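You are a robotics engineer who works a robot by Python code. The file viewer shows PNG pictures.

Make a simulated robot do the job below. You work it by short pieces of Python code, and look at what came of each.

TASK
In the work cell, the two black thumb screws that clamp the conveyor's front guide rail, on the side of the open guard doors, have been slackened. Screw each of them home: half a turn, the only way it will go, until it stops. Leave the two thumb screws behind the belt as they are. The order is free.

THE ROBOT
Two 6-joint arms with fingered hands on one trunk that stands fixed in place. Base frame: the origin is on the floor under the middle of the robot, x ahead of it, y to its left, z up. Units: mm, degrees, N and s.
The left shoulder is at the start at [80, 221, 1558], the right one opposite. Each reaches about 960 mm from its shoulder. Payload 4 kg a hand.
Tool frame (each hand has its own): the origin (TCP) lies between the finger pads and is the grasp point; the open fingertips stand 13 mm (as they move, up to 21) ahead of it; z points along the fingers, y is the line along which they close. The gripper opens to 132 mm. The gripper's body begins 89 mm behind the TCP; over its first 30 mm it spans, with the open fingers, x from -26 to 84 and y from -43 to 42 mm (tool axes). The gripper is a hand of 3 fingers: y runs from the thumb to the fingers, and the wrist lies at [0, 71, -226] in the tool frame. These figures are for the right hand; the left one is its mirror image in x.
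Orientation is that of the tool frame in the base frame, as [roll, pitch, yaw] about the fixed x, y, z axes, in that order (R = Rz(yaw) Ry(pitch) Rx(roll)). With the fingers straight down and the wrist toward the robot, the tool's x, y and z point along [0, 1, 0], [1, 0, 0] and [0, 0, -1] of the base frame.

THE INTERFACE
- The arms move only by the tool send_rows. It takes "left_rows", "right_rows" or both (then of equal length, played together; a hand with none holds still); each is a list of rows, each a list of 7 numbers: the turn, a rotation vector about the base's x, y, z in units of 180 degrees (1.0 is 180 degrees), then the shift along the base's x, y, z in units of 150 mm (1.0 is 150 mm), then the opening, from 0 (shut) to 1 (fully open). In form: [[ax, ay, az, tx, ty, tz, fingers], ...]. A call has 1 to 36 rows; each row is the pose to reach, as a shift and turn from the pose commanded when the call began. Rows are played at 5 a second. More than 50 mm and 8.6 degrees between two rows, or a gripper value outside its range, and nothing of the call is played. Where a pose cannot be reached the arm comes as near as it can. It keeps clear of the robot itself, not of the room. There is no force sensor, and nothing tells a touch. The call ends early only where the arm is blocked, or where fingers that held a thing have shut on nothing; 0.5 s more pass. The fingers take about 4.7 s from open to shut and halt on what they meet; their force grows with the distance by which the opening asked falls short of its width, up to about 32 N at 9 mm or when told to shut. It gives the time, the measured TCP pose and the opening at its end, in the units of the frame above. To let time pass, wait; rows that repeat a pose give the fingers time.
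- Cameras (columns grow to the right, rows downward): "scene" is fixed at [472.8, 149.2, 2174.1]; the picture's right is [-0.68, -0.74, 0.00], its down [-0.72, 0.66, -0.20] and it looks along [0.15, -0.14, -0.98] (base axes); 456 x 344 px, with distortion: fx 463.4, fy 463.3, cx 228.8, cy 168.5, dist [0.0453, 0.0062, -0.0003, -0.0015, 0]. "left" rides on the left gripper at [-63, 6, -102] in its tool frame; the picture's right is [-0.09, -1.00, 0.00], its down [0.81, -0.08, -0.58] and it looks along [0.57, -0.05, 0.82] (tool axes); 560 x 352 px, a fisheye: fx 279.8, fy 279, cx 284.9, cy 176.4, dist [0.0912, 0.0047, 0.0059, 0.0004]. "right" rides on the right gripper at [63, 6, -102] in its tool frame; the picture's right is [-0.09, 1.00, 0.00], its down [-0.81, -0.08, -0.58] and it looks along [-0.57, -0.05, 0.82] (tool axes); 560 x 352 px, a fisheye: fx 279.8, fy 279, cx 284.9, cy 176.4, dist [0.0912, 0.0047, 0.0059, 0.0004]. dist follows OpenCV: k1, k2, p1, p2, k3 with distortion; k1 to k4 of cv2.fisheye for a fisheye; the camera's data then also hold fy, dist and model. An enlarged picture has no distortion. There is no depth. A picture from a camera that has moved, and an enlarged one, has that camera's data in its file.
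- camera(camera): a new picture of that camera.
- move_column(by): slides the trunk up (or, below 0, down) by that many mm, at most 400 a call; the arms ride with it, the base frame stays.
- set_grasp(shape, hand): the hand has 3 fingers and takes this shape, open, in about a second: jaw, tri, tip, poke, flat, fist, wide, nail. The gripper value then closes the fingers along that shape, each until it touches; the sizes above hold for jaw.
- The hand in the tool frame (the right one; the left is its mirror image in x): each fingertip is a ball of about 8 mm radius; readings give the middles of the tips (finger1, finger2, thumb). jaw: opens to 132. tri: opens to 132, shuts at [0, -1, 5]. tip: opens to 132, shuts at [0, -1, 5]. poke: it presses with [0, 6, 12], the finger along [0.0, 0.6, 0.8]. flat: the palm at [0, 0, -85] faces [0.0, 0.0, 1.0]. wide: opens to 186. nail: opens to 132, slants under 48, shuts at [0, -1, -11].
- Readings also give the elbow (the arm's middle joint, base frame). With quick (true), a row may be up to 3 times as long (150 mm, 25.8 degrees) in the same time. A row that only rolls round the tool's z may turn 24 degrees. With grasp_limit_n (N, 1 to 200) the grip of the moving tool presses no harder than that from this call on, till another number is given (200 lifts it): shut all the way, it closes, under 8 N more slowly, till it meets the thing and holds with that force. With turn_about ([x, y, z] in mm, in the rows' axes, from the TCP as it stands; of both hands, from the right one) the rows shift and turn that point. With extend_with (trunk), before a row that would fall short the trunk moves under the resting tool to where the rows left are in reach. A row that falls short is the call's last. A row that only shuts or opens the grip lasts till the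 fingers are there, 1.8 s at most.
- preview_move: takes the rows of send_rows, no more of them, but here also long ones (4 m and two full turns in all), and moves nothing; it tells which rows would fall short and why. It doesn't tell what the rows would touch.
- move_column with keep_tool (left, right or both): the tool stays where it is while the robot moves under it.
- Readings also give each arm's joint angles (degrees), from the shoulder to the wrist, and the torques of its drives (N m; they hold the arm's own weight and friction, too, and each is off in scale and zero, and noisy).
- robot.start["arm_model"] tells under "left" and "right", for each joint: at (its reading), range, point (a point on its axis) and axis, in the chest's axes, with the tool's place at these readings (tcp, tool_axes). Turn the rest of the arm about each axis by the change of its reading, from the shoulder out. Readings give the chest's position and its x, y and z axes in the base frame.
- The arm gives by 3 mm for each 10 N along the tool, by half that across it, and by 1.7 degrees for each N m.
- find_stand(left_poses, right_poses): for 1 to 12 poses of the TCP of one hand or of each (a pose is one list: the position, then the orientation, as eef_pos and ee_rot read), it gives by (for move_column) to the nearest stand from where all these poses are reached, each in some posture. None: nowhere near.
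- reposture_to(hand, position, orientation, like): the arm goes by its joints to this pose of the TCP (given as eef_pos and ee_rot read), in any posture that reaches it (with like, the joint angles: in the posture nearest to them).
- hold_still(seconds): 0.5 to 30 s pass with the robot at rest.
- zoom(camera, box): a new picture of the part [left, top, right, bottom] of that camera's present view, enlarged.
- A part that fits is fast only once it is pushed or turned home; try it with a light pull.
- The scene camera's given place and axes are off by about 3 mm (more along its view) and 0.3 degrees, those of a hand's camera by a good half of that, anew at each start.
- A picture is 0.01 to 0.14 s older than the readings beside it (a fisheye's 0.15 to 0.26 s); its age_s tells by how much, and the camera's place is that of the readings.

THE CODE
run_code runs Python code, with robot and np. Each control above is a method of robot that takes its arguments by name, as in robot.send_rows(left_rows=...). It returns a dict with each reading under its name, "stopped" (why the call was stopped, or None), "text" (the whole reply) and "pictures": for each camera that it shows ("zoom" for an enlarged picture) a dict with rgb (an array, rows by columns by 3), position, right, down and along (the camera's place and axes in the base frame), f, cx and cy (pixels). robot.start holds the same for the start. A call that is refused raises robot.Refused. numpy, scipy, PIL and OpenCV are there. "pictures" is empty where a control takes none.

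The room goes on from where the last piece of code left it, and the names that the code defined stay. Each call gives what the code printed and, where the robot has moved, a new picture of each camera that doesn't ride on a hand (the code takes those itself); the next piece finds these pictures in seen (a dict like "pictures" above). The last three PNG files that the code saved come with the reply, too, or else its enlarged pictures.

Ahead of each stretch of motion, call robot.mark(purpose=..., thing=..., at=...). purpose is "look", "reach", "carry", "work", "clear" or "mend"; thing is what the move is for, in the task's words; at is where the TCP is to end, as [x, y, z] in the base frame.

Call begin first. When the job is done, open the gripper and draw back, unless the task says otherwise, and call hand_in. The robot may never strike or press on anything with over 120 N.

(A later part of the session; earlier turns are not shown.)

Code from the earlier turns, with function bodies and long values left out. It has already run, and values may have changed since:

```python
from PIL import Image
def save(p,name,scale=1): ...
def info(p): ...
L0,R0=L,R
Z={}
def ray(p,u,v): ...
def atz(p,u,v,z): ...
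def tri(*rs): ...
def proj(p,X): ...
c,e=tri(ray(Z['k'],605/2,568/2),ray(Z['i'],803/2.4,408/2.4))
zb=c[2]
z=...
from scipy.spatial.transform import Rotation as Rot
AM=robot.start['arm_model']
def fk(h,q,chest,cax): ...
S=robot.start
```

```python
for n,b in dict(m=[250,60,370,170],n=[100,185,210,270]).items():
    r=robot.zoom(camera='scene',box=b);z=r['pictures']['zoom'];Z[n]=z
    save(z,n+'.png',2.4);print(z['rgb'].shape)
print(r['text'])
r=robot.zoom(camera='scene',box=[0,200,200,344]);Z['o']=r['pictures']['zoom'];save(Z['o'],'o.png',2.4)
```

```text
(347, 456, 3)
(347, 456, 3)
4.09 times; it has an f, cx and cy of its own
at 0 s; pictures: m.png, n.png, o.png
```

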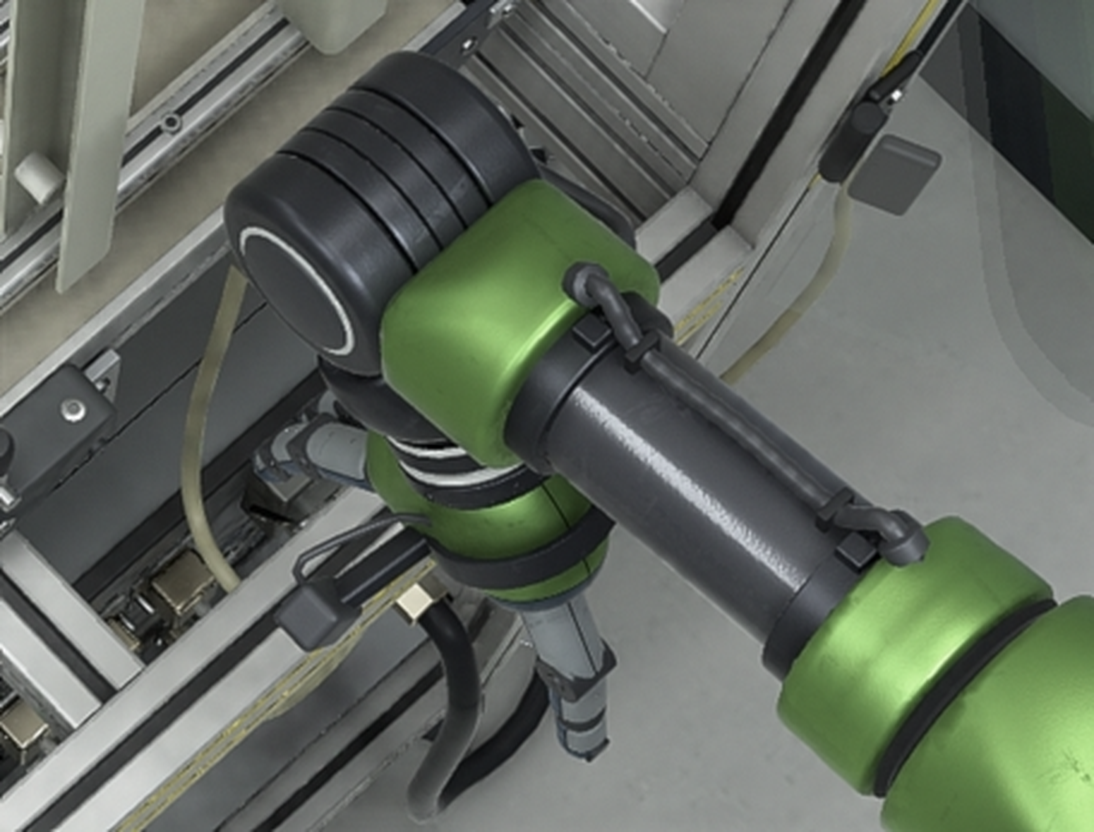

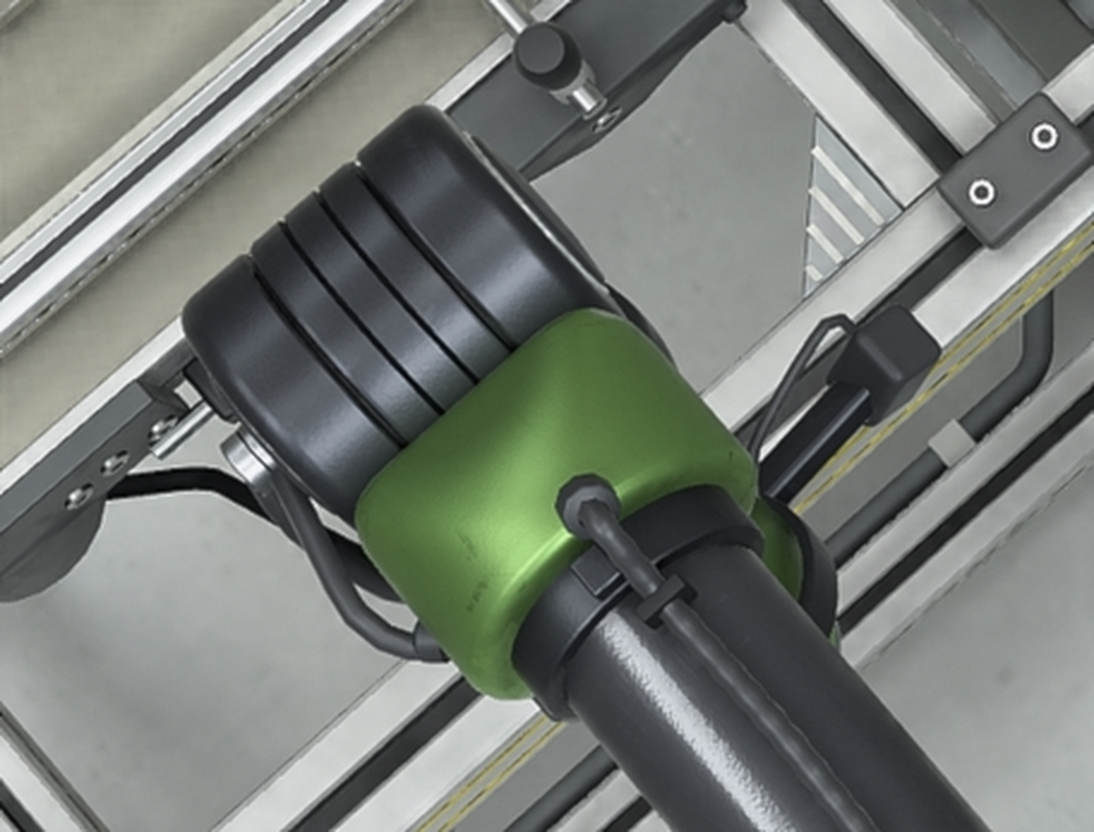

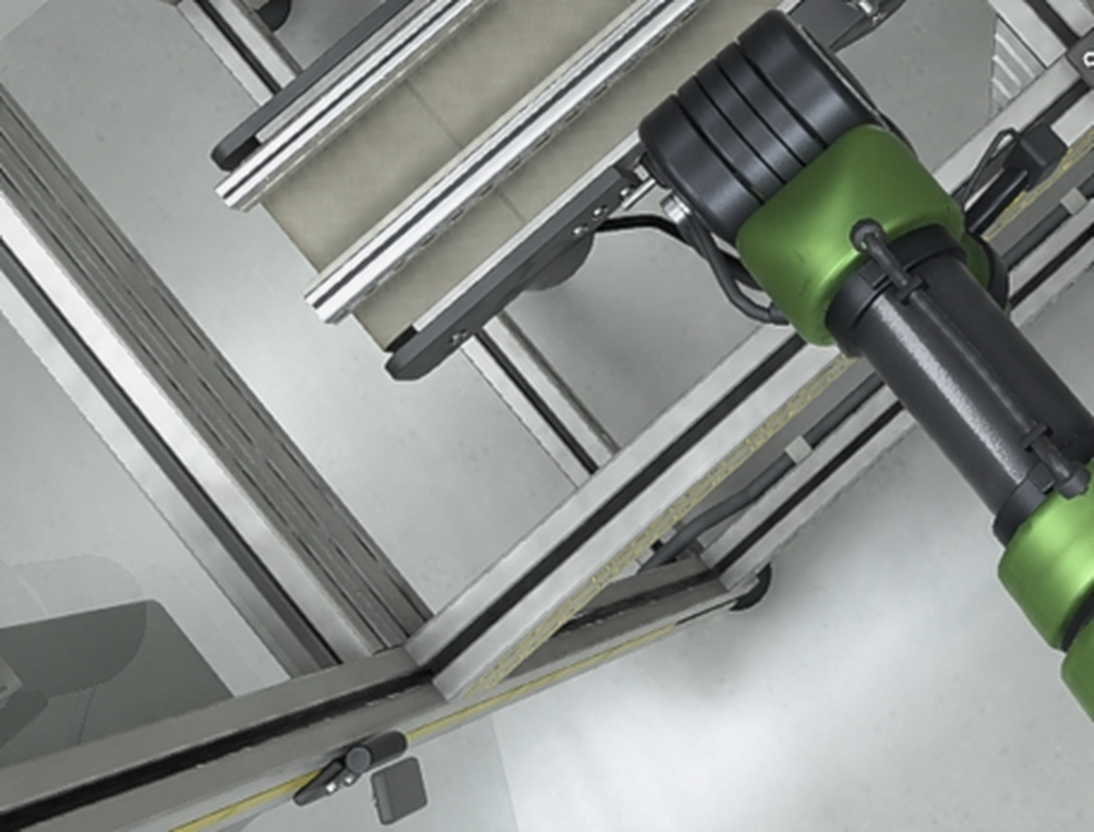

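```python
def cyl(c,a,r,h0,h1,n=24,m=5):
    a=np.array(a,float);a/=np.linalg.norm(a);u=np.cross(a,[1,0,0] if abs(a[0])<.8 else [0,1,0]);u/=np.linalg.norm(u);v=np.cross(a,u)
    th=np.linspace(0,2*np.pi,n,endpoint=False)
    return np.concatenate([np.array(c)+a*h+r*(np.outer(np.cos(th),u)+np.outer(np.sin(th),v)) for h in np.linspace(h0,h1,m)])
def box(lo,hi,n=3):
    return np.array(np.meshgrid(*[np.linspace(l,h,n) for l,h in zip(lo,hi)])).reshape(3,-1).T
HB=dict(body=cyl([0,0,0],[0,0,1],45,-138,-89)*[0.8,1,1],cam=box([58,-8,-128],[90,20,-92]),fing=np.concatenate([box([-28,-55,-89],[28,55,-40]),box([-22,-35,-20],[22,35,5])]))
def body(h,q,chest,cax=np.eye(3)):
    p,R,P,A=fk(h,q,chest,cax);s=np.array([1 if h=='right' else -1,1,1])
    out={k:(v*s)@R.T+p for k,v in HB.items()}
    out['wrist']=cyl(P[5],A[5],40,-42,42)
    out['cable']=cyl(P[5],A[5]*(1 if h=='right' else -1),10,42,54,m=2)
    f=P[4]-P[5];f/=np.linalg.norm(f)
    out['fork']=cyl(P[5],f,45,30,70,m=3);out['fore']=cyl(P[5],f,35,80,200,m=3)
    g=P[6]-P[5];g/=np.linalg.norm(g)
    out['neck']=cyl(P[5],g,36,40,100,m=3)
    return out
from PIL import ImageDraw
def overlay(p,pts,name,s=2.4):
    im=Image.fromarray(p['rgb']).resize((int(p['rgb'].shape[1]*s),int(p['rgb'].shape[0]*s)),Image.LANCZOS);d=ImageDraw.Draw(im)
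    cols=['red','yellow','cyan','magenta','orange','blue','white','lime']
    for i,(k,v) in enumerate(pts.items()):
        for u,w in (proj(p,v)+.5)*s: d.ellipse([u-1.5,w-1.5,u+1.5,w+1.5],fill=cols[i%8])
    im.save(name)
ch=np.array(S['chest position'])+[3,0,-2]
overlay(Z['m'],body('right',S['right_joint angles'],ch,S['chest axes']),'m.png')
overlay(Z['n'],body('left',S['left_joint angles'],ch,S['chest axes']),'n.png')
o,d=ray(Z['d'],600/2.4,480/2.4)
for x in (580,600,640): print('beam lower edge',o+d*(x-o[0])/d[0])
```

```text
beam lower edge [ 580.   130.2 1922.6]
beam lower edge [ 600.   126.6 1875.6]
beam lower edge [ 640.   119.6 1781.8]
at 0 s; pictures: m.png, n.png
```

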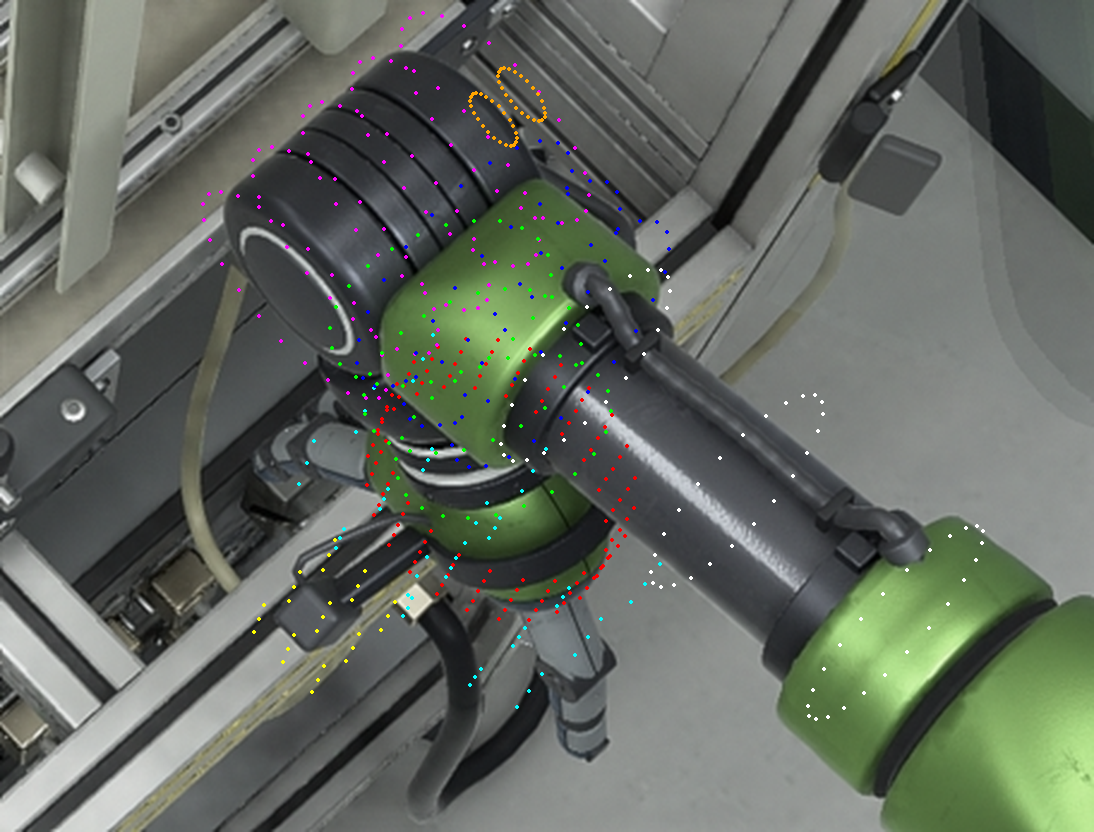

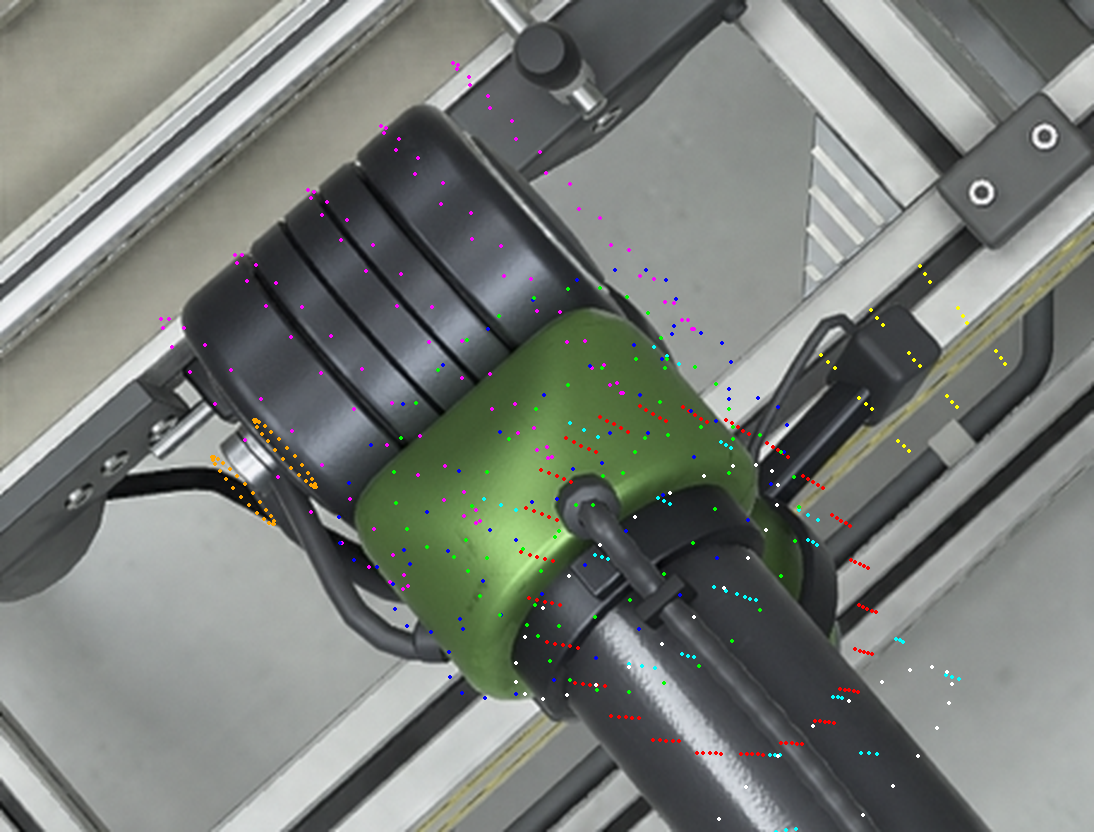

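```python
R0m=np.array([[0,1,0],[1,0,0],[0,0,-1.]]).T
def Rz(a): return Rot.from_euler('z',a,degrees=True).as_matrix()
def Rtool(phi,al,be=0):
    # al>0: wrist leans toward thumb side ; be>0: wrist leans toward tool +x
    return Rz(phi)@Rot.from_rotvec(np.radians([-be,-al,0])).as_matrix()@R0m
def ik(h,p,R,chest,q0=None):
    m=AM[h];P=np.array(m['point']);sg=1 if h=='left' else -1
    T0=np.array(m['tool_axes']).T;w_t=T0.T@(P[5]-np.array(m['tcp']))
    w=p+R@w_t-chest-P[1]
    yaw=np.degrees(np.arctan2(w[1],w[0]));r=np.hypot(w[0],w[1]);D=np.hypot(r,w[2])
    u=P[3]-P[1];f=P[5]-P[3];l1=np.linalg.norm(u);l2=np.linalg.norm(f)
    if D>l1+l2-.5: return None
    e1=np.degrees(np.arctan2(w[2],r)-np.arccos((l1*l1+D*D-l2*l2)/(2*l1*D)));e2=np.degrees(np.arctan2(w[2],r)+np.arccos((l2*l2+D*D-l1*l1)/(2*l2*D)))
    e10=np.degrees(np.arctan2(u[2],u[0]));e20=np.degrees(np.arctan2(f[2],f[0]))
    q=np.array(m['at'],float);q[0]=sg*yaw;q[1]+=e1-e10;q[3]+=(e2-e1)-(e20-e10)
    Ry=lambda a:Rot.from_euler('y',-a,degrees=True).as_matrix()
    F=Rz(yaw)@Ry(e2);H0=Ry(e20+m['at'][5])
    M=F.T@R@T0.T@H0
    a,b,c=Rot.from_matrix(M).as_euler('XYX',degrees=True)
    q[4]=-sg*a;q[5]=-b;q[6]=-sg*c
    return q
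for h in ('left','right'):
    p=np.array([730,100.*(1 if h=='left' else -1),980]);Rt=Rtool(70,12,5);c=np.array([8,0,1450.])
    q=ik(h,p,Rt,c);pp,RR,_,_=fk(h,q,c,np.eye(3));print(q,pp,np.degrees(Rot.from_matrix(RR@Rt.T).magnitude()))
def margin(h,q):
    r=np.array(AM[h]['range']);i=[0,1,3,4,5,6]
    return np.min(np.minimum(q[i]-r[i,0],r[i,1]-q[i]))
OB=dict(post=([768,-216,960],[803,-185,1243]),stand=([800,-360,960],[825,-185,1243]),sensor=([792,-10,990],[900,32,1120]),rail=([783,-400,930],[805,400,962]))
def clear(B):
    best=(1e9,None,None)
    for k,v in B.items():
        for o,(lo,hi) in OB.items():
            d=np.linalg.norm(np.maximum(np.maximum(np.array(lo)-v,v-np.array(hi)),0),axis=1).min()
            if d<best[0]: best=(round(float(d),1),k,o)
    return best
KL=np.array([741,164,985.]);KR=np.array([739.3,-123.5,985.])
phis=np.arange(190,-191,-10)
def scan(h,K,al,be,cz):
    c=np.array([8,0,cz]);out=[]
    for ph in phis:
        Rt=Rtool(ph,al,be);p=K-[0,0,9]-Rt@[0,2,5]
        q=ik(h,p,Rt,c)
        if q is None: out.append((-99,0));continue
        out.append((margin(h,q),clear(body(h,q,c))[0]))
    return np.array(out)
for h,K in (('left',KL),('right',KR)):
  for cz in (1400,1460):
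    for al in (0,6,12,17):
      for be in (-6,0,6,12):
        o=scan(h,K,al,be,cz);res=[]
        for span in (11,21):
            best=(-1,None)
            for i in range(len(phis)-span):
                w=o[i:i+span+1]
                if w[:,0].min()>3 and w[:,1].min()>best[0]: best=(w[:,1].min(),int(phis[i]))
            res.append(best)
        print(h,cz,al,be,[(float(a),b) for a,b in res])
```

```text
[ -8.3  46.5   0.   48.6  34.5 -92.   76.5] [745.8  72.6 986.2] 7.929109160694929
[ -13.1   49.4    0.    43.2  -31.3 -101.6  -57.1] [ 745.6 -118.7  984.1] 6.032049748607992
left 1400 0 -6 [(22.4, -60), (-1.0, None)]
left 1400 0 0 [(-1.0, None), (-1.0, None)]
left 1400 0 6 [(22.1, 160), (-1.0, None)]
left 1400 0 12 [(24.0, 160), (-1.0, None)]
left 1400 6 -6 [(24.8, -60), (-1.0, None)]
left 1400 6 0 [(20.9, 160), (-1.0, None)]
left 1400 6 6 [(24.4, 160), (-1.0, None)]
left 1400 6 12 [(25.3, 160), (-1.0, None)]
left 1400 12 -6 [(17.5, -60), (-1.0, None)]
left 1400 12 0 [(17.4, 160), (-1.0, None)]
left 1400 12 6 [(18.8, 160), (-1.0, None)]
left 1400 12 12 [(18.9, 160), (-1.0, None)]
left 1400 17 -6 [(11.3, -60), (-1.0, None)]
left 1400 17 0 [(12.1, 160), (-1.0, None)]
left 1400 17 6 [(12.2, 160), (-1.0, None)]
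left 1400 17 12 [(12.2, 160), (-1.0, None)]
left 1460 0 -6 [(-1.0, None), (-1.0, None)]
left 1460 0 0 [(-1.0, None), (-1.0, None)]
left 1460 0 6 [(-1.0, None), (-1.0, None)]
left 1460 0 12 [(24.0, 160), (-1.0, None)]
left 1460 6 -6 [(24.8, -60), (-1.0, None)]
left 1460 6 0 [(-1.0, None), (-1.0, None)]
left 1460 6 6 [(24.4, 160), (-1.0, None)]
left 1460 6 12 [(25.3, 160), (-1.0, None)]
left 1460 12 -6 [(17.5, -20), (-1.0, None)]
left 1460 12 0 [(17.4, 160), (-1.0, None)]
left 1460 12 6 [(18.8, 160), (-1.0, None)]
left 1460 12 12 [(18.9, 160), (-1.0, None)]
left 1460 17 -6 [(11.3, -30), (-1.0, None)]
left 1460 17 0 [(12.1, 160), (-1.0, None)]
left 1460 17 6 [(12.2, 160), (-1.0, None)]
left 1460 17 12 [(12.2, 160), (-1.0, None)]
right 1400 0 -6 [(0.0, -50), (-1.0, None)]
right 1400 0 0 [(-1.0, None), (-1.0, None)]
right 1400 0 6 [(0.0, 170), (-1.0, None)]
right 1400 0 12 [(-1.0, None), (-1.0, None)]
right 1400 6 -6 [(0.0, -50), (-1.0, None)]
right 1400 6 0 [(0.0, 170), (-1.0, None)]
right 1400 6 6 [(0.0, 170), (-1.0, None)]
right 1400 6 12 [(-1.0, None), (-1.0, None)]
right 1400 12 -6 [(0.0, 170), (-1.0, None)]
right 1400 12 0 [(0.0, 170), (-1.0, None)]
right 1400 12 6 [(0.0, 170), (-1.0, None)]
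right 1400 12 12 [(0.0, 170), (-1.0, None)]
right 1400 17 -6 [(5.2, -40), (-1.0, None)]
right 1400 17 0 [(0.0, 170), (-1.0, None)]
right 1400 17 6 [(0.0, 170), (-1.0, None)]
right 1400 17 12 [(0.0, 170), (-1.0, None)]
right 1460 0 -6 [(-1.0, None), (-1.0, None)]
right 1460 0 0 [(-1.0, None), (-1.0, None)]
right 1460 0 6 [(-1.0, None), (-1.0, None)]
right 1460 0 12 [(-1.0, None), (-1.0, None)]
right 1460 6 -6 [(0.0, -50), (-1.0, None)]
right 1460 6 0 [(-1.0, None), (-1.0, None)]
right 1460 6 6 [(0.0, 170), (-1.0, None)]
right 1460 6 12 [(0.0, 170), (-1.0, None)]
right 1460 12 -6 [(0.0, -10), (-1.0, None)]
right 1460 12 0 [(0.0, 170), (-1.0, None)]
right 1460 12 6 [(0.0, 170), (-1.0, None)]
right 1460 12 12 [(0.0, 170), (-1.0, None)]
right 1460 17 -6 [(6.0, -40), (-1.0, None)]
right 1460 17 0 [(12.1, 50), (0.0, 170)]
right 1460 17 6 [(0.0, 170), (-1.0, None)]
right 1460 17 12 [(0.0, 170), (-1.0, None)]
at 0 s; pictures: none, as the robot has not moved
```

```python
def ik(h,p,R,chest,q0=None):
    m=AM[h];P=np.array(m['point']);sg=1 if h=='left' else -1
    T0=np.array(m['tool_axes']).T;w_t=T0.T@(P[5]-np.array(m['tcp']))
    w=p+R@w_t-chest-P[1]
    yaw=np.degrees(np.arctan2(w[1],w[0]));r=np.hypot(w[0],w[1]);D=np.hypot(r,w[2])
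    u=P[3]-P[1];f=P[5]-P[3];l1=np.linalg.norm(u);l2=np.linalg.norm(f)
    if D>l1+l2-.5: return None
    e1=np.degrees(np.arctan2(w[2],r)-np.arccos((l1*l1+D*D-l2*l2)/(2*l1*D)));e2=np.degrees(np.arctan2(w[2],r)+np.arccos((l2*l2+D*D-l1*l1)/(2*l2*D)))
    e10=np.degrees(np.arctan2(u[2],u[0]));e20=np.degrees(np.arctan2(f[2],f[0]))
    ef0=np.degrees(np.arctan(m['axis'][4][2]/m['axis'][4][0]))
    q=np.array(m['at'],float);q[0]=sg*yaw;q[1]+=e1-e10;q[3]+=(e2-e1)-(e20-e10)
    Ry=lambda a:Rot.from_euler('y',-a,degrees=True).as_matrix()
    F=Rz(yaw)@Ry(e2-e20+ef0);H0=Ry(ef0+m['at'][5])
    M=F.T@R@T0.T@H0
    a,b,c=Rot.from_matrix(M).as_euler('XYX',degrees=True)
    q[4]=-sg*a;q[5]=-b;q[6]=-sg*c
    return q
for h in ('left','right'):
    p=np.array([730,100.*(1 if h=='left' else -1),980]);Rt=Rtool(70,12,5);c=np.array([8,0,1450.])
    q=ik(h,p,Rt,c);pp,RR,_,_=fk(h,q,c,np.eye(3));print(q,pp,np.degrees(Rot.from_matrix(RR@Rt.T).magnitude()))
print(Rtool(0,17.4)@[0,71,-226],Rtool(0,17.4,10)@[0,71,-226])
rail=OB.pop('rail',None)
for h,K in (('left',KL),('right',KR)):
  for cz in (1400,1440):
    for al in (0,6,12,17,22):
      for be in (-12,-6,0,6,12):
        o=scan(h,K,al,be,cz);res=[]
        for span in (11,21):
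            best=(-1,None)
            for i in range(len(phis)-span):
                w=o[i:i+span+1]
                if w[:,0].min()>2 and w[:,1].min()>best[0]: best=(w[:,1].min(),int(phis[i]))
            res.append(best)
        print(h,cz,al,be,[(float(a),b) for a,b in res])
```

```text
[ -8.3  46.5   0.   48.6  28.5 -96.   79.4] [730.  100.4 979.9] 0.036250176985976275
[ -13.1   49.4    0.    43.2  -26.5 -103.8  -59. ] [ 730.1 -100.4  980. ] 0.052267225978696034
[  0.2   0.  236.9] [  0.5  40.5 233.4]
left 1400 0 -12 [(53.6, -60), (-1.0, None)]
left 1400 0 -6 [(55.0, -60), (-1.0, None)]
left 1400 0 0 [(-1.0, None), (-1.0, None)]
left 1400 0 6 [(73.5, 160), (-1.0, None)]
left 1400 0 12 [(67.9, 160), (-1.0, None)]
left 1400 6 -12 [(75.0, -60), (-1.0, None)]
left 1400 6 -6 [(76.7, -60), (-1.0, None)]
left 1400 6 0 [(81.4, -50), (-1.0, None)]
left 1400 6 6 [(65.4, 160), (-1.0, None)]
left 1400 6 12 [(61.5, 160), (-1.0, None)]
left 1400 12 -12 [(96.1, -60), (-1.0, None)]
left 1400 12 -6 [(93.9, -60), (-1.0, None)]
left 1400 12 0 [(90.9, -60), (-1.0, None)]
left 1400 12 6 [(87.8, -50), (-1.0, None)]
left 1400 12 12 [(54.6, 160), (-1.0, None)]
left 1400 17 -12 [(101.4, -60), (-1.0, None)]
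left 1400 17 -6 [(98.3, -60), (-1.0, None)]
left 1400 17 0 [(95.0, -60), (-1.0, None)]
left 1400 17 6 [(88.4, -60), (-1.0, None)]
left 1400 17 12 [(49.3, 160), (-1.0, None)]
left 1400 22 -12 [(105.7, -60), (-1.0, None)]
left 1400 22 -6 [(103.0, -60), (-1.0, None)]
left 1400 22 0 [(98.9, -60), (-1.0, None)]
left 1400 22 6 [(89.0, -60), (-1.0, None)]
left 1400 22 12 [(40.3, 160), (-1.0, None)]
left 1440 0 -12 [(53.8, -60), (-1.0, None)]
left 1440 0 -6 [(-1.0, None), (-1.0, None)]
left 1440 0 0 [(-1.0, None), (-1.0, None)]
left 1440 0 6 [(-1.0, None), (-1.0, None)]
left 1440 0 12 [(67.9, 160), (-1.0, None)]
left 1440 6 -12 [(74.7, -60), (-1.0, None)]
left 1440 6 -6 [(75.5, -60), (-1.0, None)]
left 1440 6 0 [(-1.0, None), (-1.0, None)]
left 1440 6 6 [(65.4, 160), (-1.0, None)]
left 1440 6 12 [(62.1, 140), (-1.0, None)]
left 1440 12 -12 [(95.6, -60), (-1.0, None)]
left 1440 12 -6 [(93.9, -60), (-1.0, None)]
left 1440 12 0 [(90.9, -20), (44.9, 160)]
left 1440 12 6 [(56.8, 160), (-1.0, None)]
left 1440 12 12 [(54.7, 160), (-1.0, None)]
left 1440 17 -12 [(101.4, -60), (-1.0, None)]
left 1440 17 -6 [(98.3, -60), (-1.0, None)]
left 1440 17 0 [(95.1, -40), (-1.0, None)]
left 1440 17 6 [(51.6, 160), (-1.0, None)]
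left 1440 17 12 [(49.3, 160), (-1.0, None)]
left 1440 22 -12 [(105.7, -60), (-1.0, None)]
left 1440 22 -6 [(103.0, -60), (-1.0, None)]
left 1440 22 0 [(98.9, -40), (-1.0, None)]
left 1440 22 6 [(43.8, 160), (-1.0, None)]
left 1440 22 12 [(40.4, 160), (-1.0, None)]
right 1400 0 -12 [(0.0, -50), (-1.0, None)]
right 1400 0 -6 [(0.0, -50), (-1.0, None)]
right 1400 0 0 [(-1.0, None), (-1.0, None)]
right 1400 0 6 [(0.2, 170), (-1.0, None)]
right 1400 0 12 [(0.0, 170), (-1.0, None)]
right 1400 6 -12 [(0.0, -50), (-1.0, None)]
right 1400 6 -6 [(0.0, -50), (-1.0, None)]
right 1400 6 0 [(0.0, 170), (-1.0, None)]
right 1400 6 6 [(0.0, 170), (-1.0, None)]
right 1400 6 12 [(-1.0, None), (-1.0, None)]
right 1400 12 -12 [(1.6, -50), (-1.0, None)]
right 1400 12 -6 [(0.0, 170), (-1.0, None)]
right 1400 12 0 [(0.0, 170), (-1.0, None)]
right 1400 12 6 [(0.0, -30), (-1.0, None)]
right 1400 12 12 [(0.0, 170), (-1.0, None)]
right 1400 17 -12 [(9.6, -40), (-1.0, None)]
right 1400 17 -6 [(0.0, 170), (-1.0, None)]
right 1400 17 0 [(0.0, 170), (-1.0, None)]
right 1400 17 6 [(0.0, 170), (-1.0, None)]
right 1400 17 12 [(0.0, 170), (-1.0, None)]
right 1400 22 -12 [(14.1, -40), (-1.0, None)]
right 1400 22 -6 [(3.4, -40), (-1.0, None)]
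right 1400 22 0 [(0.0, 170), (-1.0, None)]
right 1400 22 6 [(0.0, 170), (-1.0, None)]
right 1400 22 12 [(0.0, 170), (-1.0, None)]
right 1440 0 -12 [(0.0, -40), (-1.0, None)]
right 1440 0 -6 [(-1.0, None), (-1.0, None)]
right 1440 0 0 [(-1.0, None), (-1.0, None)]
right 1440 0 6 [(-1.0, None), (-1.0, None)]
right 1440 0 12 [(0.0, 170), (-1.0, None)]
right 1440 6 -12 [(0.0, -30), (-1.0, None)]
right 1440 6 -6 [(0.0, -40), (-1.0, None)]
right 1440 6 0 [(-1.0, None), (-1.0, None)]
right 1440 6 6 [(0.0, 170), (-1.0, None)]
right 1440 6 12 [(0.0, 170), (-1.0, None)]
right 1440 12 -12 [(1.6, -50), (-1.0, None)]
right 1440 12 -6 [(0.0, 0), (-1.0, None)]
right 1440 12 0 [(0.6, 90), (0.0, 170)]
right 1440 12 6 [(0.0, 170), (-1.0, None)]
right 1440 12 12 [(0.0, 170), (-1.0, None)]
right 1440 17 -12 [(9.6, -40), (-1.0, None)]
right 1440 17 -6 [(2.1, -30), (-1.0, None)]
right 1440 17 0 [(12.0, -20), (-1.0, None)]
right 1440 17 6 [(0.0, 170), (-1.0, None)]
right 1440 17 12 [(0.0, 170), (-1.0, None)]
right 1440 22 -12 [(22.0, -30), (-1.0, None)]
right 1440 22 -6 [(16.1, -20), (-1.0, None)]
right 1440 22 0 [(18.2, -20), (-1.0, None)]
right 1440 22 6 [(0.0, 170), (-1.0, None)]
right 1440 22 12 [(0.0, 170), (-1.0, None)]
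at 0 s; pictures: none, as the robot has not moved
```

```python
import time
phis=np.arange(185,-181,-5)
def run_len(ok):
    best=(0,0);i=0
    while i<len(ok):
        if ok[i]:
            j=i
            while j+1<len(ok) and ok[j+1]: j+=1
            if j-i>best[1]-best[0]: best=(i,j)
            i=j
        i+=1
    return int(phis[best[0]]-phis[best[1]]),int(phis[best[0]]),int(phis[best[1]])
def scan2(h,K,al,be,cz,cl,mg=2):
    c=np.array([8,0,cz]);ok=[]
    for ph in phis:
        Rt=Rtool(ph,al,be);p=K-[0,0,9]-Rt@[0,2,5]
        q=ik(h,p,Rt,c)
        ok.append(q is not None and margin(h,q)>mg and q[3]>22 and (cl is None or clear(body(h,q,c))[0]>cl))
    return run_len(ok)
t=time.time()
for h,K,cl in (('left',KL,None),('right',KR,10)):
    for al in (0,5,9,13,17,21):
        print(h,al,end=': ')
        for be in (-8,-4,0,4,8):
            print(be,max((scan2(h,K,al,be,cz,cl),cz) for cz in range(1420,1561,20)),end=' ')
        print()
print(time.time()-t)
```

```text
left 0: -8 ((120, -55, -175), 1420) -4 ((110, -65, -175), 1420) 0 ((95, 165, 70), 1420) 4 ((110, 165, 55), 1420) 8 ((120, 165, 45), 1420) 
left 5: -8 ((135, -40, -175), 1420) -4 ((125, -50, -175), 1420) 0 ((110, 165, 55), 1420) 4 ((125, 165, 40), 1420) 8 ((135, 165, 30), 1420) 
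left 9: -8 ((150, -25, -175), 1440) -4 ((140, -35, -175), 1440) 0 ((135, 165, 30), 1420) 4 ((140, 165, 25), 1440) 8 ((145, 165, 20), 1440) 
left 13: -8 ((160, -10, -170), 1460) -4 ((165, -10, -175), 1460) 0 ((150, 165, 15), 1460) 4 ((165, 165, 0), 1460) 8 ((160, 160, 0), 1460) 
left 17: -8 ((190, 20, -170), 1460) -4 ((230, 60, -170), 1460) 0 ((340, 165, -175), 1480) 4 ((235, 165, -70), 1460) 8 ((190, 160, -30), 1460) 
left 21: -8 ((210, 40, -170), 1460) -4 ((245, 75, -170), 1460) 0 ((280, 135, -145), 1460) 4 ((245, 160, -85), 1460) 8 ((210, 160, -50), 1460) 
right 0: -8 ((35, 185, 150), 1540) -4 ((30, 180, 150), 1560) 0 ((25, 180, 155), 1560) 4 ((30, 135, 105), 1520) 8 ((20, 85, 65), 1420) 
right 5: -8 ((45, -80, -125), 1540) -4 ((25, -95, -120), 1540) 0 ((15, 175, 160), 1560) 4 ((25, 80, 55), 1420) 8 ((40, 85, 45), 1420) 
right 9: -8 ((55, -75, -130), 1540) -4 ((25, -100, -125), 1540) 0 ((30, 80, 50), 1420) 4 ((35, 80, 45), 1440) 8 ((50, 85, 35), 1440) 
right 13: -8 ((75, -60, -135), 1540) -4 ((30, -100, -130), 1520) 0 ((65, 75, 10), 1440) 4 ((55, 80, 25), 1460) 8 ((65, 85, 20), 1460) 
right 17: -8 ((95, -45, -140), 1520) -4 ((85, -50, -135), 1460) 0 ((200, 70, -130), 1480) 4 ((120, 80, -40), 1460) 8 ((95, 85, -10), 1460) 
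right 21: -8 ((130, -15, -145), 1480) -4 ((125, -10, -135), 1460) 0 ((150, 35, -115), 1460) 4 ((140, 75, -65), 1460) 8 ((120, 85, -35), 1460) 
9.266932725906372
at 0 s; pictures: none, as the robot has not moved
```

```python
HB['fing']=np.concatenate([box([-26,0,-89],[26,55,-40]),box([-13,-55,-89],[13,0,-40]),box([-22,0,-20],[22,38,5]),box([-10,-38,-20],[10,0,5])])
for al,be,cz in ((16,0,1470),(17.4,0,1480),(18.5,0,1480)):
    print(al,be,cz)
    for ph in range(100,-151,-10):
        c=np.array([8,0,cz]);Rt=Rtool(ph,al,be);p=KR-[0,0,9]-Rt@[0,2,5]
        q=ik('right',p,Rt,c);pl=KL-[0,0,9]-Rt@[0,2,5];ql=ik('left',pl,Rt,c)
        print(ph,q[3:],clear(body('right',q,c)),ql[3:],clear(body('left',ql,c)))
def eul(R): return Rot.from_matrix(R).as_euler('xyz',degrees=True)
def poses(K,phs,al): return [list(map(float,np.r_[K-[0,0,9]-Rtool(p,al)@[0,2,5],eul(Rtool(p,al))])) for p in phs]
print(robot.find_stand(left_poses=poses(KL,np.linspace(80,-140,9),17),right_poses=poses(KR,np.linspace(75,-135,9),17))['text'])
```

```text
cable', 'post') [ 33.1  21.7 -96.6  65.3] (47.2, 'cam', 'sensor')
50 [  29.6  -16.  -102.6  -42.5] (15.2, 'cable', 'post') [  32.7   19.7 -100.    55.8] (40.7, 'cam', 'sensor')
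40 [  29.3  -12.7 -104.9  -32.5] (14.4, 'cable', 'post') [  32.5   17.1 -103.    46.2] (44.1, 'cam', 'sensor')
30 [  29.2   -9.  -106.7  -22.4] (13.7, 'cable', 'post') [  32.2   14.  -105.5   36.2] (50.0, 'cam', 'sensor')
20 [  29.    -4.9 -107.9  -12.1] (13.2, 'cable', 'post') [  32.    10.3 -107.5   26.1] (53.1, 'cam', 'sensor')
10 [  29.    -0.7 -108.3   -1.6] (12.8, 'cable', 'post') [  31.9    6.3 -108.9   15.7] (61.2, 'cam', 'sensor')
0 [  29.     3.6 -108.1    8.8] (12.7, 'cable', 'post') [  31.8    2.1 -109.6    5.2] (73.7, 'cam', 'sensor')
-10 [  29.2    7.7 -107.2   19.1] (12.9, 'cable', 'post') [  31.8   -2.2 -109.6   -5.3] (88.3, 'cam', 'sensor')
-20 [  29.3   11.6 -105.6   29.4] (13.2, 'cable', 'post') [  31.9   -6.4 -108.9  -15.8] (97.5, 'fing', 'sensor')
-30 [  29.6   15.  -103.4   39.4] (13.0, 'wrist', 'post') [  32.   -10.4 -107.5  -26.2] (95.5, 'fing', 'sensor')
-40 [  29.9   18.  -100.7   49.1] (11.5, 'wrist', 'post') [  32.2  -14.  -105.5  -36.4] (95.5, 'fing', 'sensor')
-50 [ 30.2  20.4 -97.6  58.7] (10.4, 'wrist', 'post') [  32.4  -17.1 -102.9  -46.3] (97.5, 'fing', 'sensor')
-60 [ 30.6  22.3 -94.2  68.1] (9.8, 'wrist', 'post') [ 32.7 -19.7 -99.9 -55.9] (101.5, 'fing', 'sensor')
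-70 [ 31.   23.5 -90.5  77.3] (9.4, 'wrist', 'post') [ 33.  -21.7 -96.5 -65.4] (103.2, 'fing', 'sensor')
-80 [ 31.4  24.  -86.6  86.5] (9.4, 'wrist', 'post') [ 33.3 -23.1 -92.9 -74.7] (100.5, 'fing', 'sensor')
-90 [ 31.7  23.9 -82.7  95.8] (9.6, 'wrist', 'post') [ 33.7 -23.9 -89.  -83.9] (96.9, 'fing', 'sensor')
-100 [ 32.1  23.2 -78.9 105.1] (10.0, 'wrist', 'post') [ 34.  -24.  -85.1 -93.1] (95.3, 'fing', 'sensor')
-110 [ 32.4  21.8 -75.2 114.6] (10.7, 'wrist', 'post') [  34.4  -23.4  -81.2 -102.4] (95.7, 'fing', 'sensor')
-120 [ 32.7  19.7 -71.8 124.4] (11.6, 'wrist', 'post') [  34.7  -22.2  -77.5 -111.8] (98.2, 'fing', 'sensor')
-130 [ 33.   16.9 -68.8 134.6] (10.7, 'cam', 'stand') [  35.   -20.3  -74.  -121.5] (102.5, 'fing', 'sensor')
-140 [ 33.2  13.5 -66.2 145.1] (0.0, 'cam', 'stand') [  35.2  -17.8  -70.8 -131.5] (108.3, 'fing', 'sensor')
-150 [ 33.3   9.6 -64.3 155.9] (0.0, 'cam', 'post') [  35.4  -14.6  -68.1 -141.8] (112.1, 'body', 'sensor')
17.4 0 1480
100 [ 27.3 -22.8 -82.5 -88.9] (0.0, 'body', 'post') [ 29.8  22.2 -78.5 101.8] (55.9, 'body', 'sensor')
90 [ 28.  -22.4 -86.6 -79.8] (0.0, 'body', 'post') [ 30.3  22.7 -82.5  92.6] (60.2, 'body', 'sensor')
80 [ 28.6 -21.4 -90.6 -70.7] (4.1, 'body', 'post') [ 30.9  22.6 -86.6  83.4] (66.5, 'body', 'sensor')
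70 [ 29.1 -19.9 -94.4 -61.5] (10.9, 'wrist', 'post') [ 31.4  21.8 -90.6  74.3] (55.2, 'cam', 'sensor')
60 [ 29.6 -17.8 -97.8 -52.1] (12.0, 'wrist', 'post') [ 31.9  20.5 -94.5  65.1] (44.6, 'cam', 'sensor')
50 [  30.1  -15.1 -100.8  -42.4] (13.4, 'wrist', 'post') [ 32.3  18.6 -98.   55.7] (39.1, 'cam', 'sensor')
40 [  30.4  -12.  -103.4  -32.5] (15.1, 'wrist', 'post') [  32.7   16.1 -101.2   46.1] (44.1, 'cam', 'sensor')
30 [  30.7   -8.5 -105.3  -22.4] (15.6, 'cable', 'post') [  33.    13.2 -103.8   36.2] (50.0, 'cam', 'sensor')
20 [  30.8   -4.6 -106.5  -12.1] (16.1, 'cable', 'post') [  33.2    9.8 -106.    26.1] (53.7, 'cam', 'sensor')
10 [  30.9   -0.6 -107.    -1.7] (16.6, 'cable', 'post') [  33.4    6.  -107.4   15.7] (62.7, 'cam', 'sensor')
0 [  30.9    3.4 -106.7    8.8] (17.2, 'cable', 'post') [  33.4    2.  -108.1    5.2] (75.7, 'cam', 'sensor')
-10 [  30.8    7.3 -105.7   19.2] (17.9, 'cable', 'post') [  33.4   -2.  -108.1   -5.3] (90.6, 'cam', 'sensor')
-20 [  30.6   10.9 -104.1   29.4] (18.6, 'wrist', 'post') [  33.3   -6.  -107.4  -15.8] (98.3, 'fing', 'sensor')
-30 [  30.3   14.2 -101.7   39.3] (17.7, 'wrist', 'post') [  33.2   -9.8 -105.9  -26.2] (96.5, 'fing', 'sensor')
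-40 [ 29.9  17.  -98.9  49.1] (16.9, 'wrist', 'post') [  32.9  -13.2 -103.8  -36.3] (96.7, 'fing', 'sensor')
-50 [ 29.4  19.3 -95.6  58.5] (16.4, 'wrist', 'post') [  32.6  -16.1 -101.1  -46.2] (98.9, 'fing', 'sensor')
-60 [ 28.9  21.  -91.9  67.8] (15.9, 'wrist', 'post') [ 32.2 -18.6 -98.  -55.8] (102.9, 'fing', 'sensor')
-70 [ 28.3  22.2 -88.   77. ] (15.6, 'wrist', 'post') [ 31.8 -20.5 -94.4 -65.2] (104.6, 'fing', 'sensor')
-80 [ 27.7  22.7 -83.9  86. ] (15.4, 'wrist', 'post') [ 31.3 -21.8 -90.6 -74.4] (101.9, 'fing', 'sensor')
-90 [ 27.   22.7 -79.7  95.2] (15.3, 'wrist', 'post') [ 30.8 -22.6 -86.6 -83.5] (98.3, 'fing', 'sensor')
-100 [ 26.4  22.1 -75.6 104.4] (15.2, 'wrist', 'post') [ 30.2 -22.7 -82.5 -92.7] (96.5, 'fing', 'sensor')
-110 [ 25.7  20.8 -71.7 113.9] (15.3, 'wrist', 'post') [  29.7  -22.2  -78.4 -101.9] (96.7, 'fing', 'sensor')
-120 [ 25.1  18.9 -68.  123.6] (15.6, 'wrist', 'post') [  29.1  -21.1  -74.5 -111.2] (99.0, 'fing', 'sensor')
-130 [ 24.5  16.3 -64.8 133.8] (12.5, 'cam', 'stand') [  28.6  -19.4  -70.8 -120.9] (103.0, 'fing', 'sensor')
-140 [ 24.   13.1 -62.  144.3] (0.0, 'cam', 'stand') [  28.2  -17.   -67.5 -130.9] (108.4, 'fing', 'sensor')
-150 [ 23.6   9.4 -59.9 155.3] (0.0, 'cam', 'post') [  27.8  -14.   -64.7 -141.2] (112.9, 'body', 'sensor')
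18.5 0 1480
100 [ 27.1 -21.7 -82.2 -89.3] (0.0, 'body', 'post') [ 28.5  21.1 -78.  102.1] (53.7, 'body', 'sensor')
90 [ 28.6 -21.3 -86.5 -80.3] (0.0, 'body', 'post') [ 29.9  21.6 -82.2  93. ] (58.3, 'body', 'sensor')
80 [ 29.9 -20.4 -90.7 -71.3] (4.2, 'body', 'post') [ 31.2  21.5 -86.5  83.9] (64.9, 'body', 'sensor')
70 [ 31.1 -19.  -94.6 -62. ] (7.9, 'wrist', 'post') [ 32.3  20.8 -90.6  74.8] (52.9, 'cam', 'sensor')
60 [ 32.2 -17.  -98.2 -52.6] (9.7, 'wrist', 'post') [ 33.4  19.6 -94.6  65.6] (42.5, 'cam', 'sensor')
50 [  33.   -14.5 -101.4  -42.9] (11.8, 'wrist', 'post') [ 34.4  17.8 -98.2  56.2] (38.0, 'cam', 'sensor')
40 [  33.7  -11.5 -104.   -32.9] (13.9, 'wrist', 'post') [  35.2   15.5 -101.5   46.5] (44.1, 'cam', 'sensor')
30 [  34.2   -8.2 -105.9  -22.7] (16.3, 'wrist', 'post') [  35.8   12.6 -104.2   36.6] (50.1, 'cam', 'sensor')
20 [  34.5   -4.5 -107.2  -12.2] (19.1, 'wrist', 'post') [  36.3    9.4 -106.4   26.3] (54.2, 'cam', 'sensor')
10 [  34.7   -0.6 -107.7   -1.7] (20.3, 'cable', 'post') [  36.7    5.8 -107.9   15.9] (63.9, 'cam', 'sensor')
0 [  34.6    3.3 -107.4    8.9] (21.1, 'cable', 'post') [  36.8    1.9 -108.7    5.3] (77.2, 'cam', 'sensor')
-10 [  34.4    7.  -106.4   19.4] (22.0, 'cable', 'post') [  36.8   -2.  -108.7   -5.4] (92.3, 'cam', 'sensor')
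-20 [  33.9   10.5 -104.7   29.7] (21.8, 'wrist', 'post') [  36.6   -5.8 -107.9  -16. ] (99.0, 'fing', 'sensor')
-30 [  33.3   13.6 -102.3   39.8] (21.7, 'wrist', 'post') [  36.3   -9.4 -106.4  -26.5] (97.4, 'fing', 'sensor')
-40 [ 32.6  16.3 -99.3  49.6] (21.4, 'wrist', 'post') [  35.8  -12.7 -104.2  -36.7] (97.8, 'fing', 'sensor')
-50 [ 31.6  18.4 -95.9  59.1] (21.1, 'wrist', 'post') [  35.1  -15.5 -101.4  -46.6] (100.0, 'fing', 'sensor')
-60 [ 30.5  20.  -92.1  68.4] (20.9, 'wrist', 'post') [ 34.3 -17.8 -98.2 -56.3] (104.1, 'fing', 'sensor')
-70 [ 29.2  21.1 -88.   77.5] (20.6, 'wrist', 'post') [ 33.3 -19.6 -94.5 -65.7] (105.7, 'fing', 'sensor')
-80 [ 27.7  21.6 -83.7  86.5] (20.3, 'wrist', 'post') [ 32.3 -20.8 -90.6 -74.9] (103.0, 'fing', 'sensor')
-90 [ 26.2  21.6 -79.3  95.6] (20.1, 'wrist', 'post') [ 31.1 -21.5 -86.4 -84. ] (99.4, 'fing', 'sensor')
-100 [ 24.4  21.  -74.9 104.7] (19.8, 'wrist', 'post') [ 29.8 -21.6 -82.2 -93.1] (97.5, 'fing', 'sensor')
-110 [ 22.5  19.9 -70.5 113.9] (19.6, 'wrist', 'post') [  28.4  -21.1  -77.9 -102.2] (97.6, 'fing', 'sensor')
-120 [ 20.4  18.1 -66.3 123.5] (19.5, 'wrist', 'post') [  27.   -20.1  -73.8 -111.5] (99.5, 'fing', 'sensor')
-130 [ 17.9  15.8 -62.3 133.4] (13.9, 'cam', 'stand') [  25.5  -18.5  -69.8 -121. ] (103.3, 'fing', 'sensor')
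Traceback (most recent call last):
  File "code12", line 8, in <module>
    print(ph,q[3:],clear(body('right',q,c)),ql[3:],clear(body('left',ql,c)))
             ~^^^^
TypeError: 'NoneType' object is not subscriptable
at 0 s; pictures: none, as the robot has not moved
```

```python
def eul(R): return Rot.from_matrix(R).as_euler('xyz',degrees=True)
def poses(K,phs,al): return [list(map(float,np.r_[K-[0,0,9]-Rtool(p,al)@[0,2,5],eul(Rtool(p,al))])) for p in phs]
print(robot.find_stand(left_poses=poses(KL,np.linspace(60,-160,9),17.4),right_poses=poses(KR,np.linspace(72,-132,9),17.4))['text'])
CMD={'left':(np.array([600,221.3,942.]),Rtool(0,0)),'right':(np.array([600.3,-221.8,942.2]),Rtool(0,0))}
def mkrows(h,path):
    p0,R0_=CMD[h]
    return [list(map(float,np.r_[Rot.from_matrix(R@R0_.T).as_rotvec()/np.pi,(p-p0)/150,g])) for p,R,g in path]
sm=lambda t:t*t*(3-2*t)
AL=17.4
def approach(h,K,ph,n=16):
    p0=CMD[h][0];p1=K+[0,0,30+78]-Rtool(ph,AL)@[0,2,5];out=[]
    for t in np.linspace(0,1,n+1)[1:]:
        s=sm(t);c=np.array([p0[0]+.3*(p1[0]-p0[0]),p0[1]+.5*(p1[1]-p0[1]),p1[2]-20])
        p=(1-s)**2*p0+2*s*(1-s)*c+s*s*p1
        out.append((p,Rtool(ph*s,AL*(1-(1-s)**3)),1+(44/132-1)*t))
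    return out
PL=approach('left',KL,60);PR=approach('right',KR,70)
for h,P_ in (('left',PL),('right',PR)):
    for p,R,g in P_:
        c=np.array([8,0,1557.]);q=ik(h,p,R,c);print(h,p,q,clear(body(h,q,c)))
print(robot.preview_move(left_rows=mkrows('left',PL),right_rows=mkrows('right',PR))['text'])
```

```text
by: None
left [600.9 220.6 945. ] [   0.1   38.3    0.    38.1    0.4 -116.     0.7] (174.6, 'wrist', 'sensor')
left [603.7 218.7 953.4] [   0.1   36.2    0.    43.6    1.8 -117.8    2.8] (178.5, 'wrist', 'sensor')
left [608.2 215.7 966. ] [   0.    34.     0.    49.9    3.7 -119.6    6.3] (184.4, 'wrist', 'sensor')
left [614.4 211.9 981.4] [  -0.2   32.3    0.    55.9    6.1 -120.9   11.2] (179.9, 'cam', 'sensor')
left [622.4 207.3 998.5] [  -0.6   31.3    0.    60.7    8.6 -121.6   17.1] (169.0, 'cam', 'sensor')
left [ 632.   202.2 1016. ] [  -1.1   31.1    0.    64.1   11.  -121.6   23.7] (155.6, 'cam', 'sensor')
left [ 643.2  196.8 1032.9] [  -1.8   31.8    0.    65.9   13.2 -121.1   30.7] (140.4, 'cam', 'sensor')
left [ 655.7  191.2 1048.4] [  -2.5   33.2    0.    66.2   15.1 -120.    37.7] (125.9, 'cam', 'sensor')
left [ 669.2  185.6 1061.8] [  -3.1   35.2    0.    65.    16.7 -118.3   44.4] (113.6, 'cam', 'sensor')
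left [ 683.2  180.1 1073. ] [  -3.7   37.7    0.    62.5   18.  -116.1   50.5] (102.8, 'cam', 'sensor')
left [ 697.1  175.  1081.7] [  -4.2   40.5    0.    59.    19.  -113.5   55.8] (91.0, 'cam', 'sensor')
left [ 710.2  170.5 1088.1] [  -4.6   43.4    0.    54.8   19.8 -110.7   60.2] (83.8, 'cam', 'sensor')
left [ 721.8  166.6 1092.5] [  -4.8   46.2    0.    50.5   20.3 -107.7   63.7] (81.0, 'cam', 'sensor')
left [ 731.   163.6 1095.2] [  -5.    48.6    0.    46.4   20.7 -105.    66.1] (81.2, 'cam', 'sensor')
left [ 737.1  161.7 1096.7] [  -5.2   50.3    0.    43.3   20.9 -103.1   67.6] (82.2, 'cam', 'sensor')
left [ 739.3  161.1 1097.2] [  -5.2   51.     0.    42.1   20.9 -102.3   68.1] (82.5, 'cam', 'sensor')
right [ 601.2 -220.7  945.2] [  -0.1   38.3    0.    38.    -0.5 -116.    -0.8] (58.4, 'wrist', 'post')
right [ 604.  -217.7  953.6] [  -0.6   36.3    0.    43.5   -1.7 -117.8   -2.7] (61.9, 'wrist', 'post')
right [ 608.4 -213.   966.1] [  -1.4   34.1    0.    49.9   -3.4 -119.6   -5.8] (66.7, 'wrist', 'post')
right [ 614.6 -206.9  981.6] [  -2.2   32.4    0.    55.8   -5.6 -121.   -10.2] (70.5, 'wrist', 'post')
right [ 622.4 -199.7  998.6] [  -3.    31.4    0.    60.6   -7.8 -121.7  -15.6] (73.4, 'wrist', 'post')
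right [ 632.  -191.7 1016.1] [  -3.8   31.2    0.    63.9  -10.1 -121.9  -21.7] (74.7, 'wrist', 'post')
right [ 643.1 -183.1 1033. ] [  -4.5   31.9    0.    65.7  -12.2 -121.5  -28.2] (73.9, 'fing', 'post')
right [ 655.4 -174.2 1048.4] [  -5.1   33.4    0.    65.8  -14.  -120.5  -34.8] (64.2, 'fing', 'post')
right [ 668.8 -165.4 1061.9] [  -5.7   35.5    0.    64.5  -15.7 -118.9  -41.2] (57.8, 'fing', 'post')
right [ 682.6 -156.8 1073. ] [  -6.2   38.1    0.    61.9  -17.  -116.8  -47.1] (56.1, 'fing', 'post')
right [ 696.3 -148.8 1081.7] [  -6.7   40.9    0.    58.3  -18.1 -114.3  -52.3] (51.2, 'body', 'post')
right [ 709.3 -141.6 1088.1] [  -7.2   43.9    0.    53.9  -19.  -111.4  -56.7] (38.7, 'body', 'post')
right [ 720.8 -135.5 1092.5] [  -7.6   46.8    0.    49.3  -19.6 -108.4  -60.2] (28.4, 'body', 'post')
right [ 729.9 -130.8 1095.2] [  -7.9   49.3    0.    44.9  -20.  -105.6  -62.6] (20.1, 'body', 'post')
right [ 736.  -127.8 1096.7] [  -8.1   51.2    0.    41.6  -20.3 -103.5  -64.1] (14.1, 'body', 'post')
right [ 738.1 -126.7 1097.2] [  -8.2   51.9    0.    40.3  -20.3 -102.7  -64.6] (12.3, 'body', 'post')
left hand would fall short: row 2, 3, 4, 5, 6, 7, 8, 9, 10, 11, 12, 13 (row 2: joint 5 at its end (1 is at the shoulder); short by 10.0 mm and 3.0 degrees; another posture of the arm reaches the last pose; with extend_with the robot looks for a place from which the rows are in reach)
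right hand would fall short: row 2, 3, 4, 5, 6, 7, 8, 9, 10, 11, 12, 13 (row 2: joint 5 at its end (1 is at the shoulder); short by 11.0 mm and 3.0 degrees; another posture of the arm reaches the last pose; with extend_with the robot looks for a place from which the rows are in reach)
left fingertips at the last pose, as now bent (base frame): [[784.0, 217.0, 1116.0], [763.0, 229.0, 1116.0], [702.0, 100.0, 1072.0]]
right fingertips at the last pose, as now bent (base frame): [[750.0, -54.0, 1116.0], [772.0, -62.0, 1116.0], [712.0, -192.0, 1073.0]]
at 0 s; pictures: scene
```

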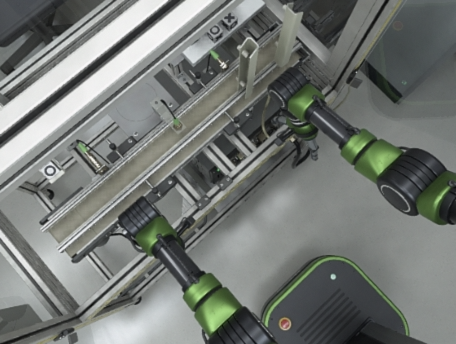

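```python
for h,K,rng in (('left',KL,range(100,-171,-30)),('right',KR,range(70,-141,-30))):
    for ph in rng:
        print(h,ph,robot.find_stand(**{h+'_poses':poses(K,[ph],17.4)})['text'])
print(robot.find_stand(left_poses=poses(KL,np.linspace(60,-160,9),17.4))['text'])
print(robot.find_stand(right_poses=poses(KR,np.linspace(72,-132,9),17.4))['text'])
```

```text
left 100 by: -300.0
left 70 by: -200.0
left 40 by: None
left 10 by: None
left -20 by: None
left -50 by: None
left -80 by: -200.0
left -110 by: -300.0
left -140 by: -300.0
left -170 by: -300.0
right 70 by: -200.0
right 40 by: None
right 10 by: None
right -20 by: None
right -50 by: -200.0
right -80 by: -300.0
right -110 by: -300.0
right -140 by: -300.0
by: None
by: None
at 0 s; pictures: scene
```

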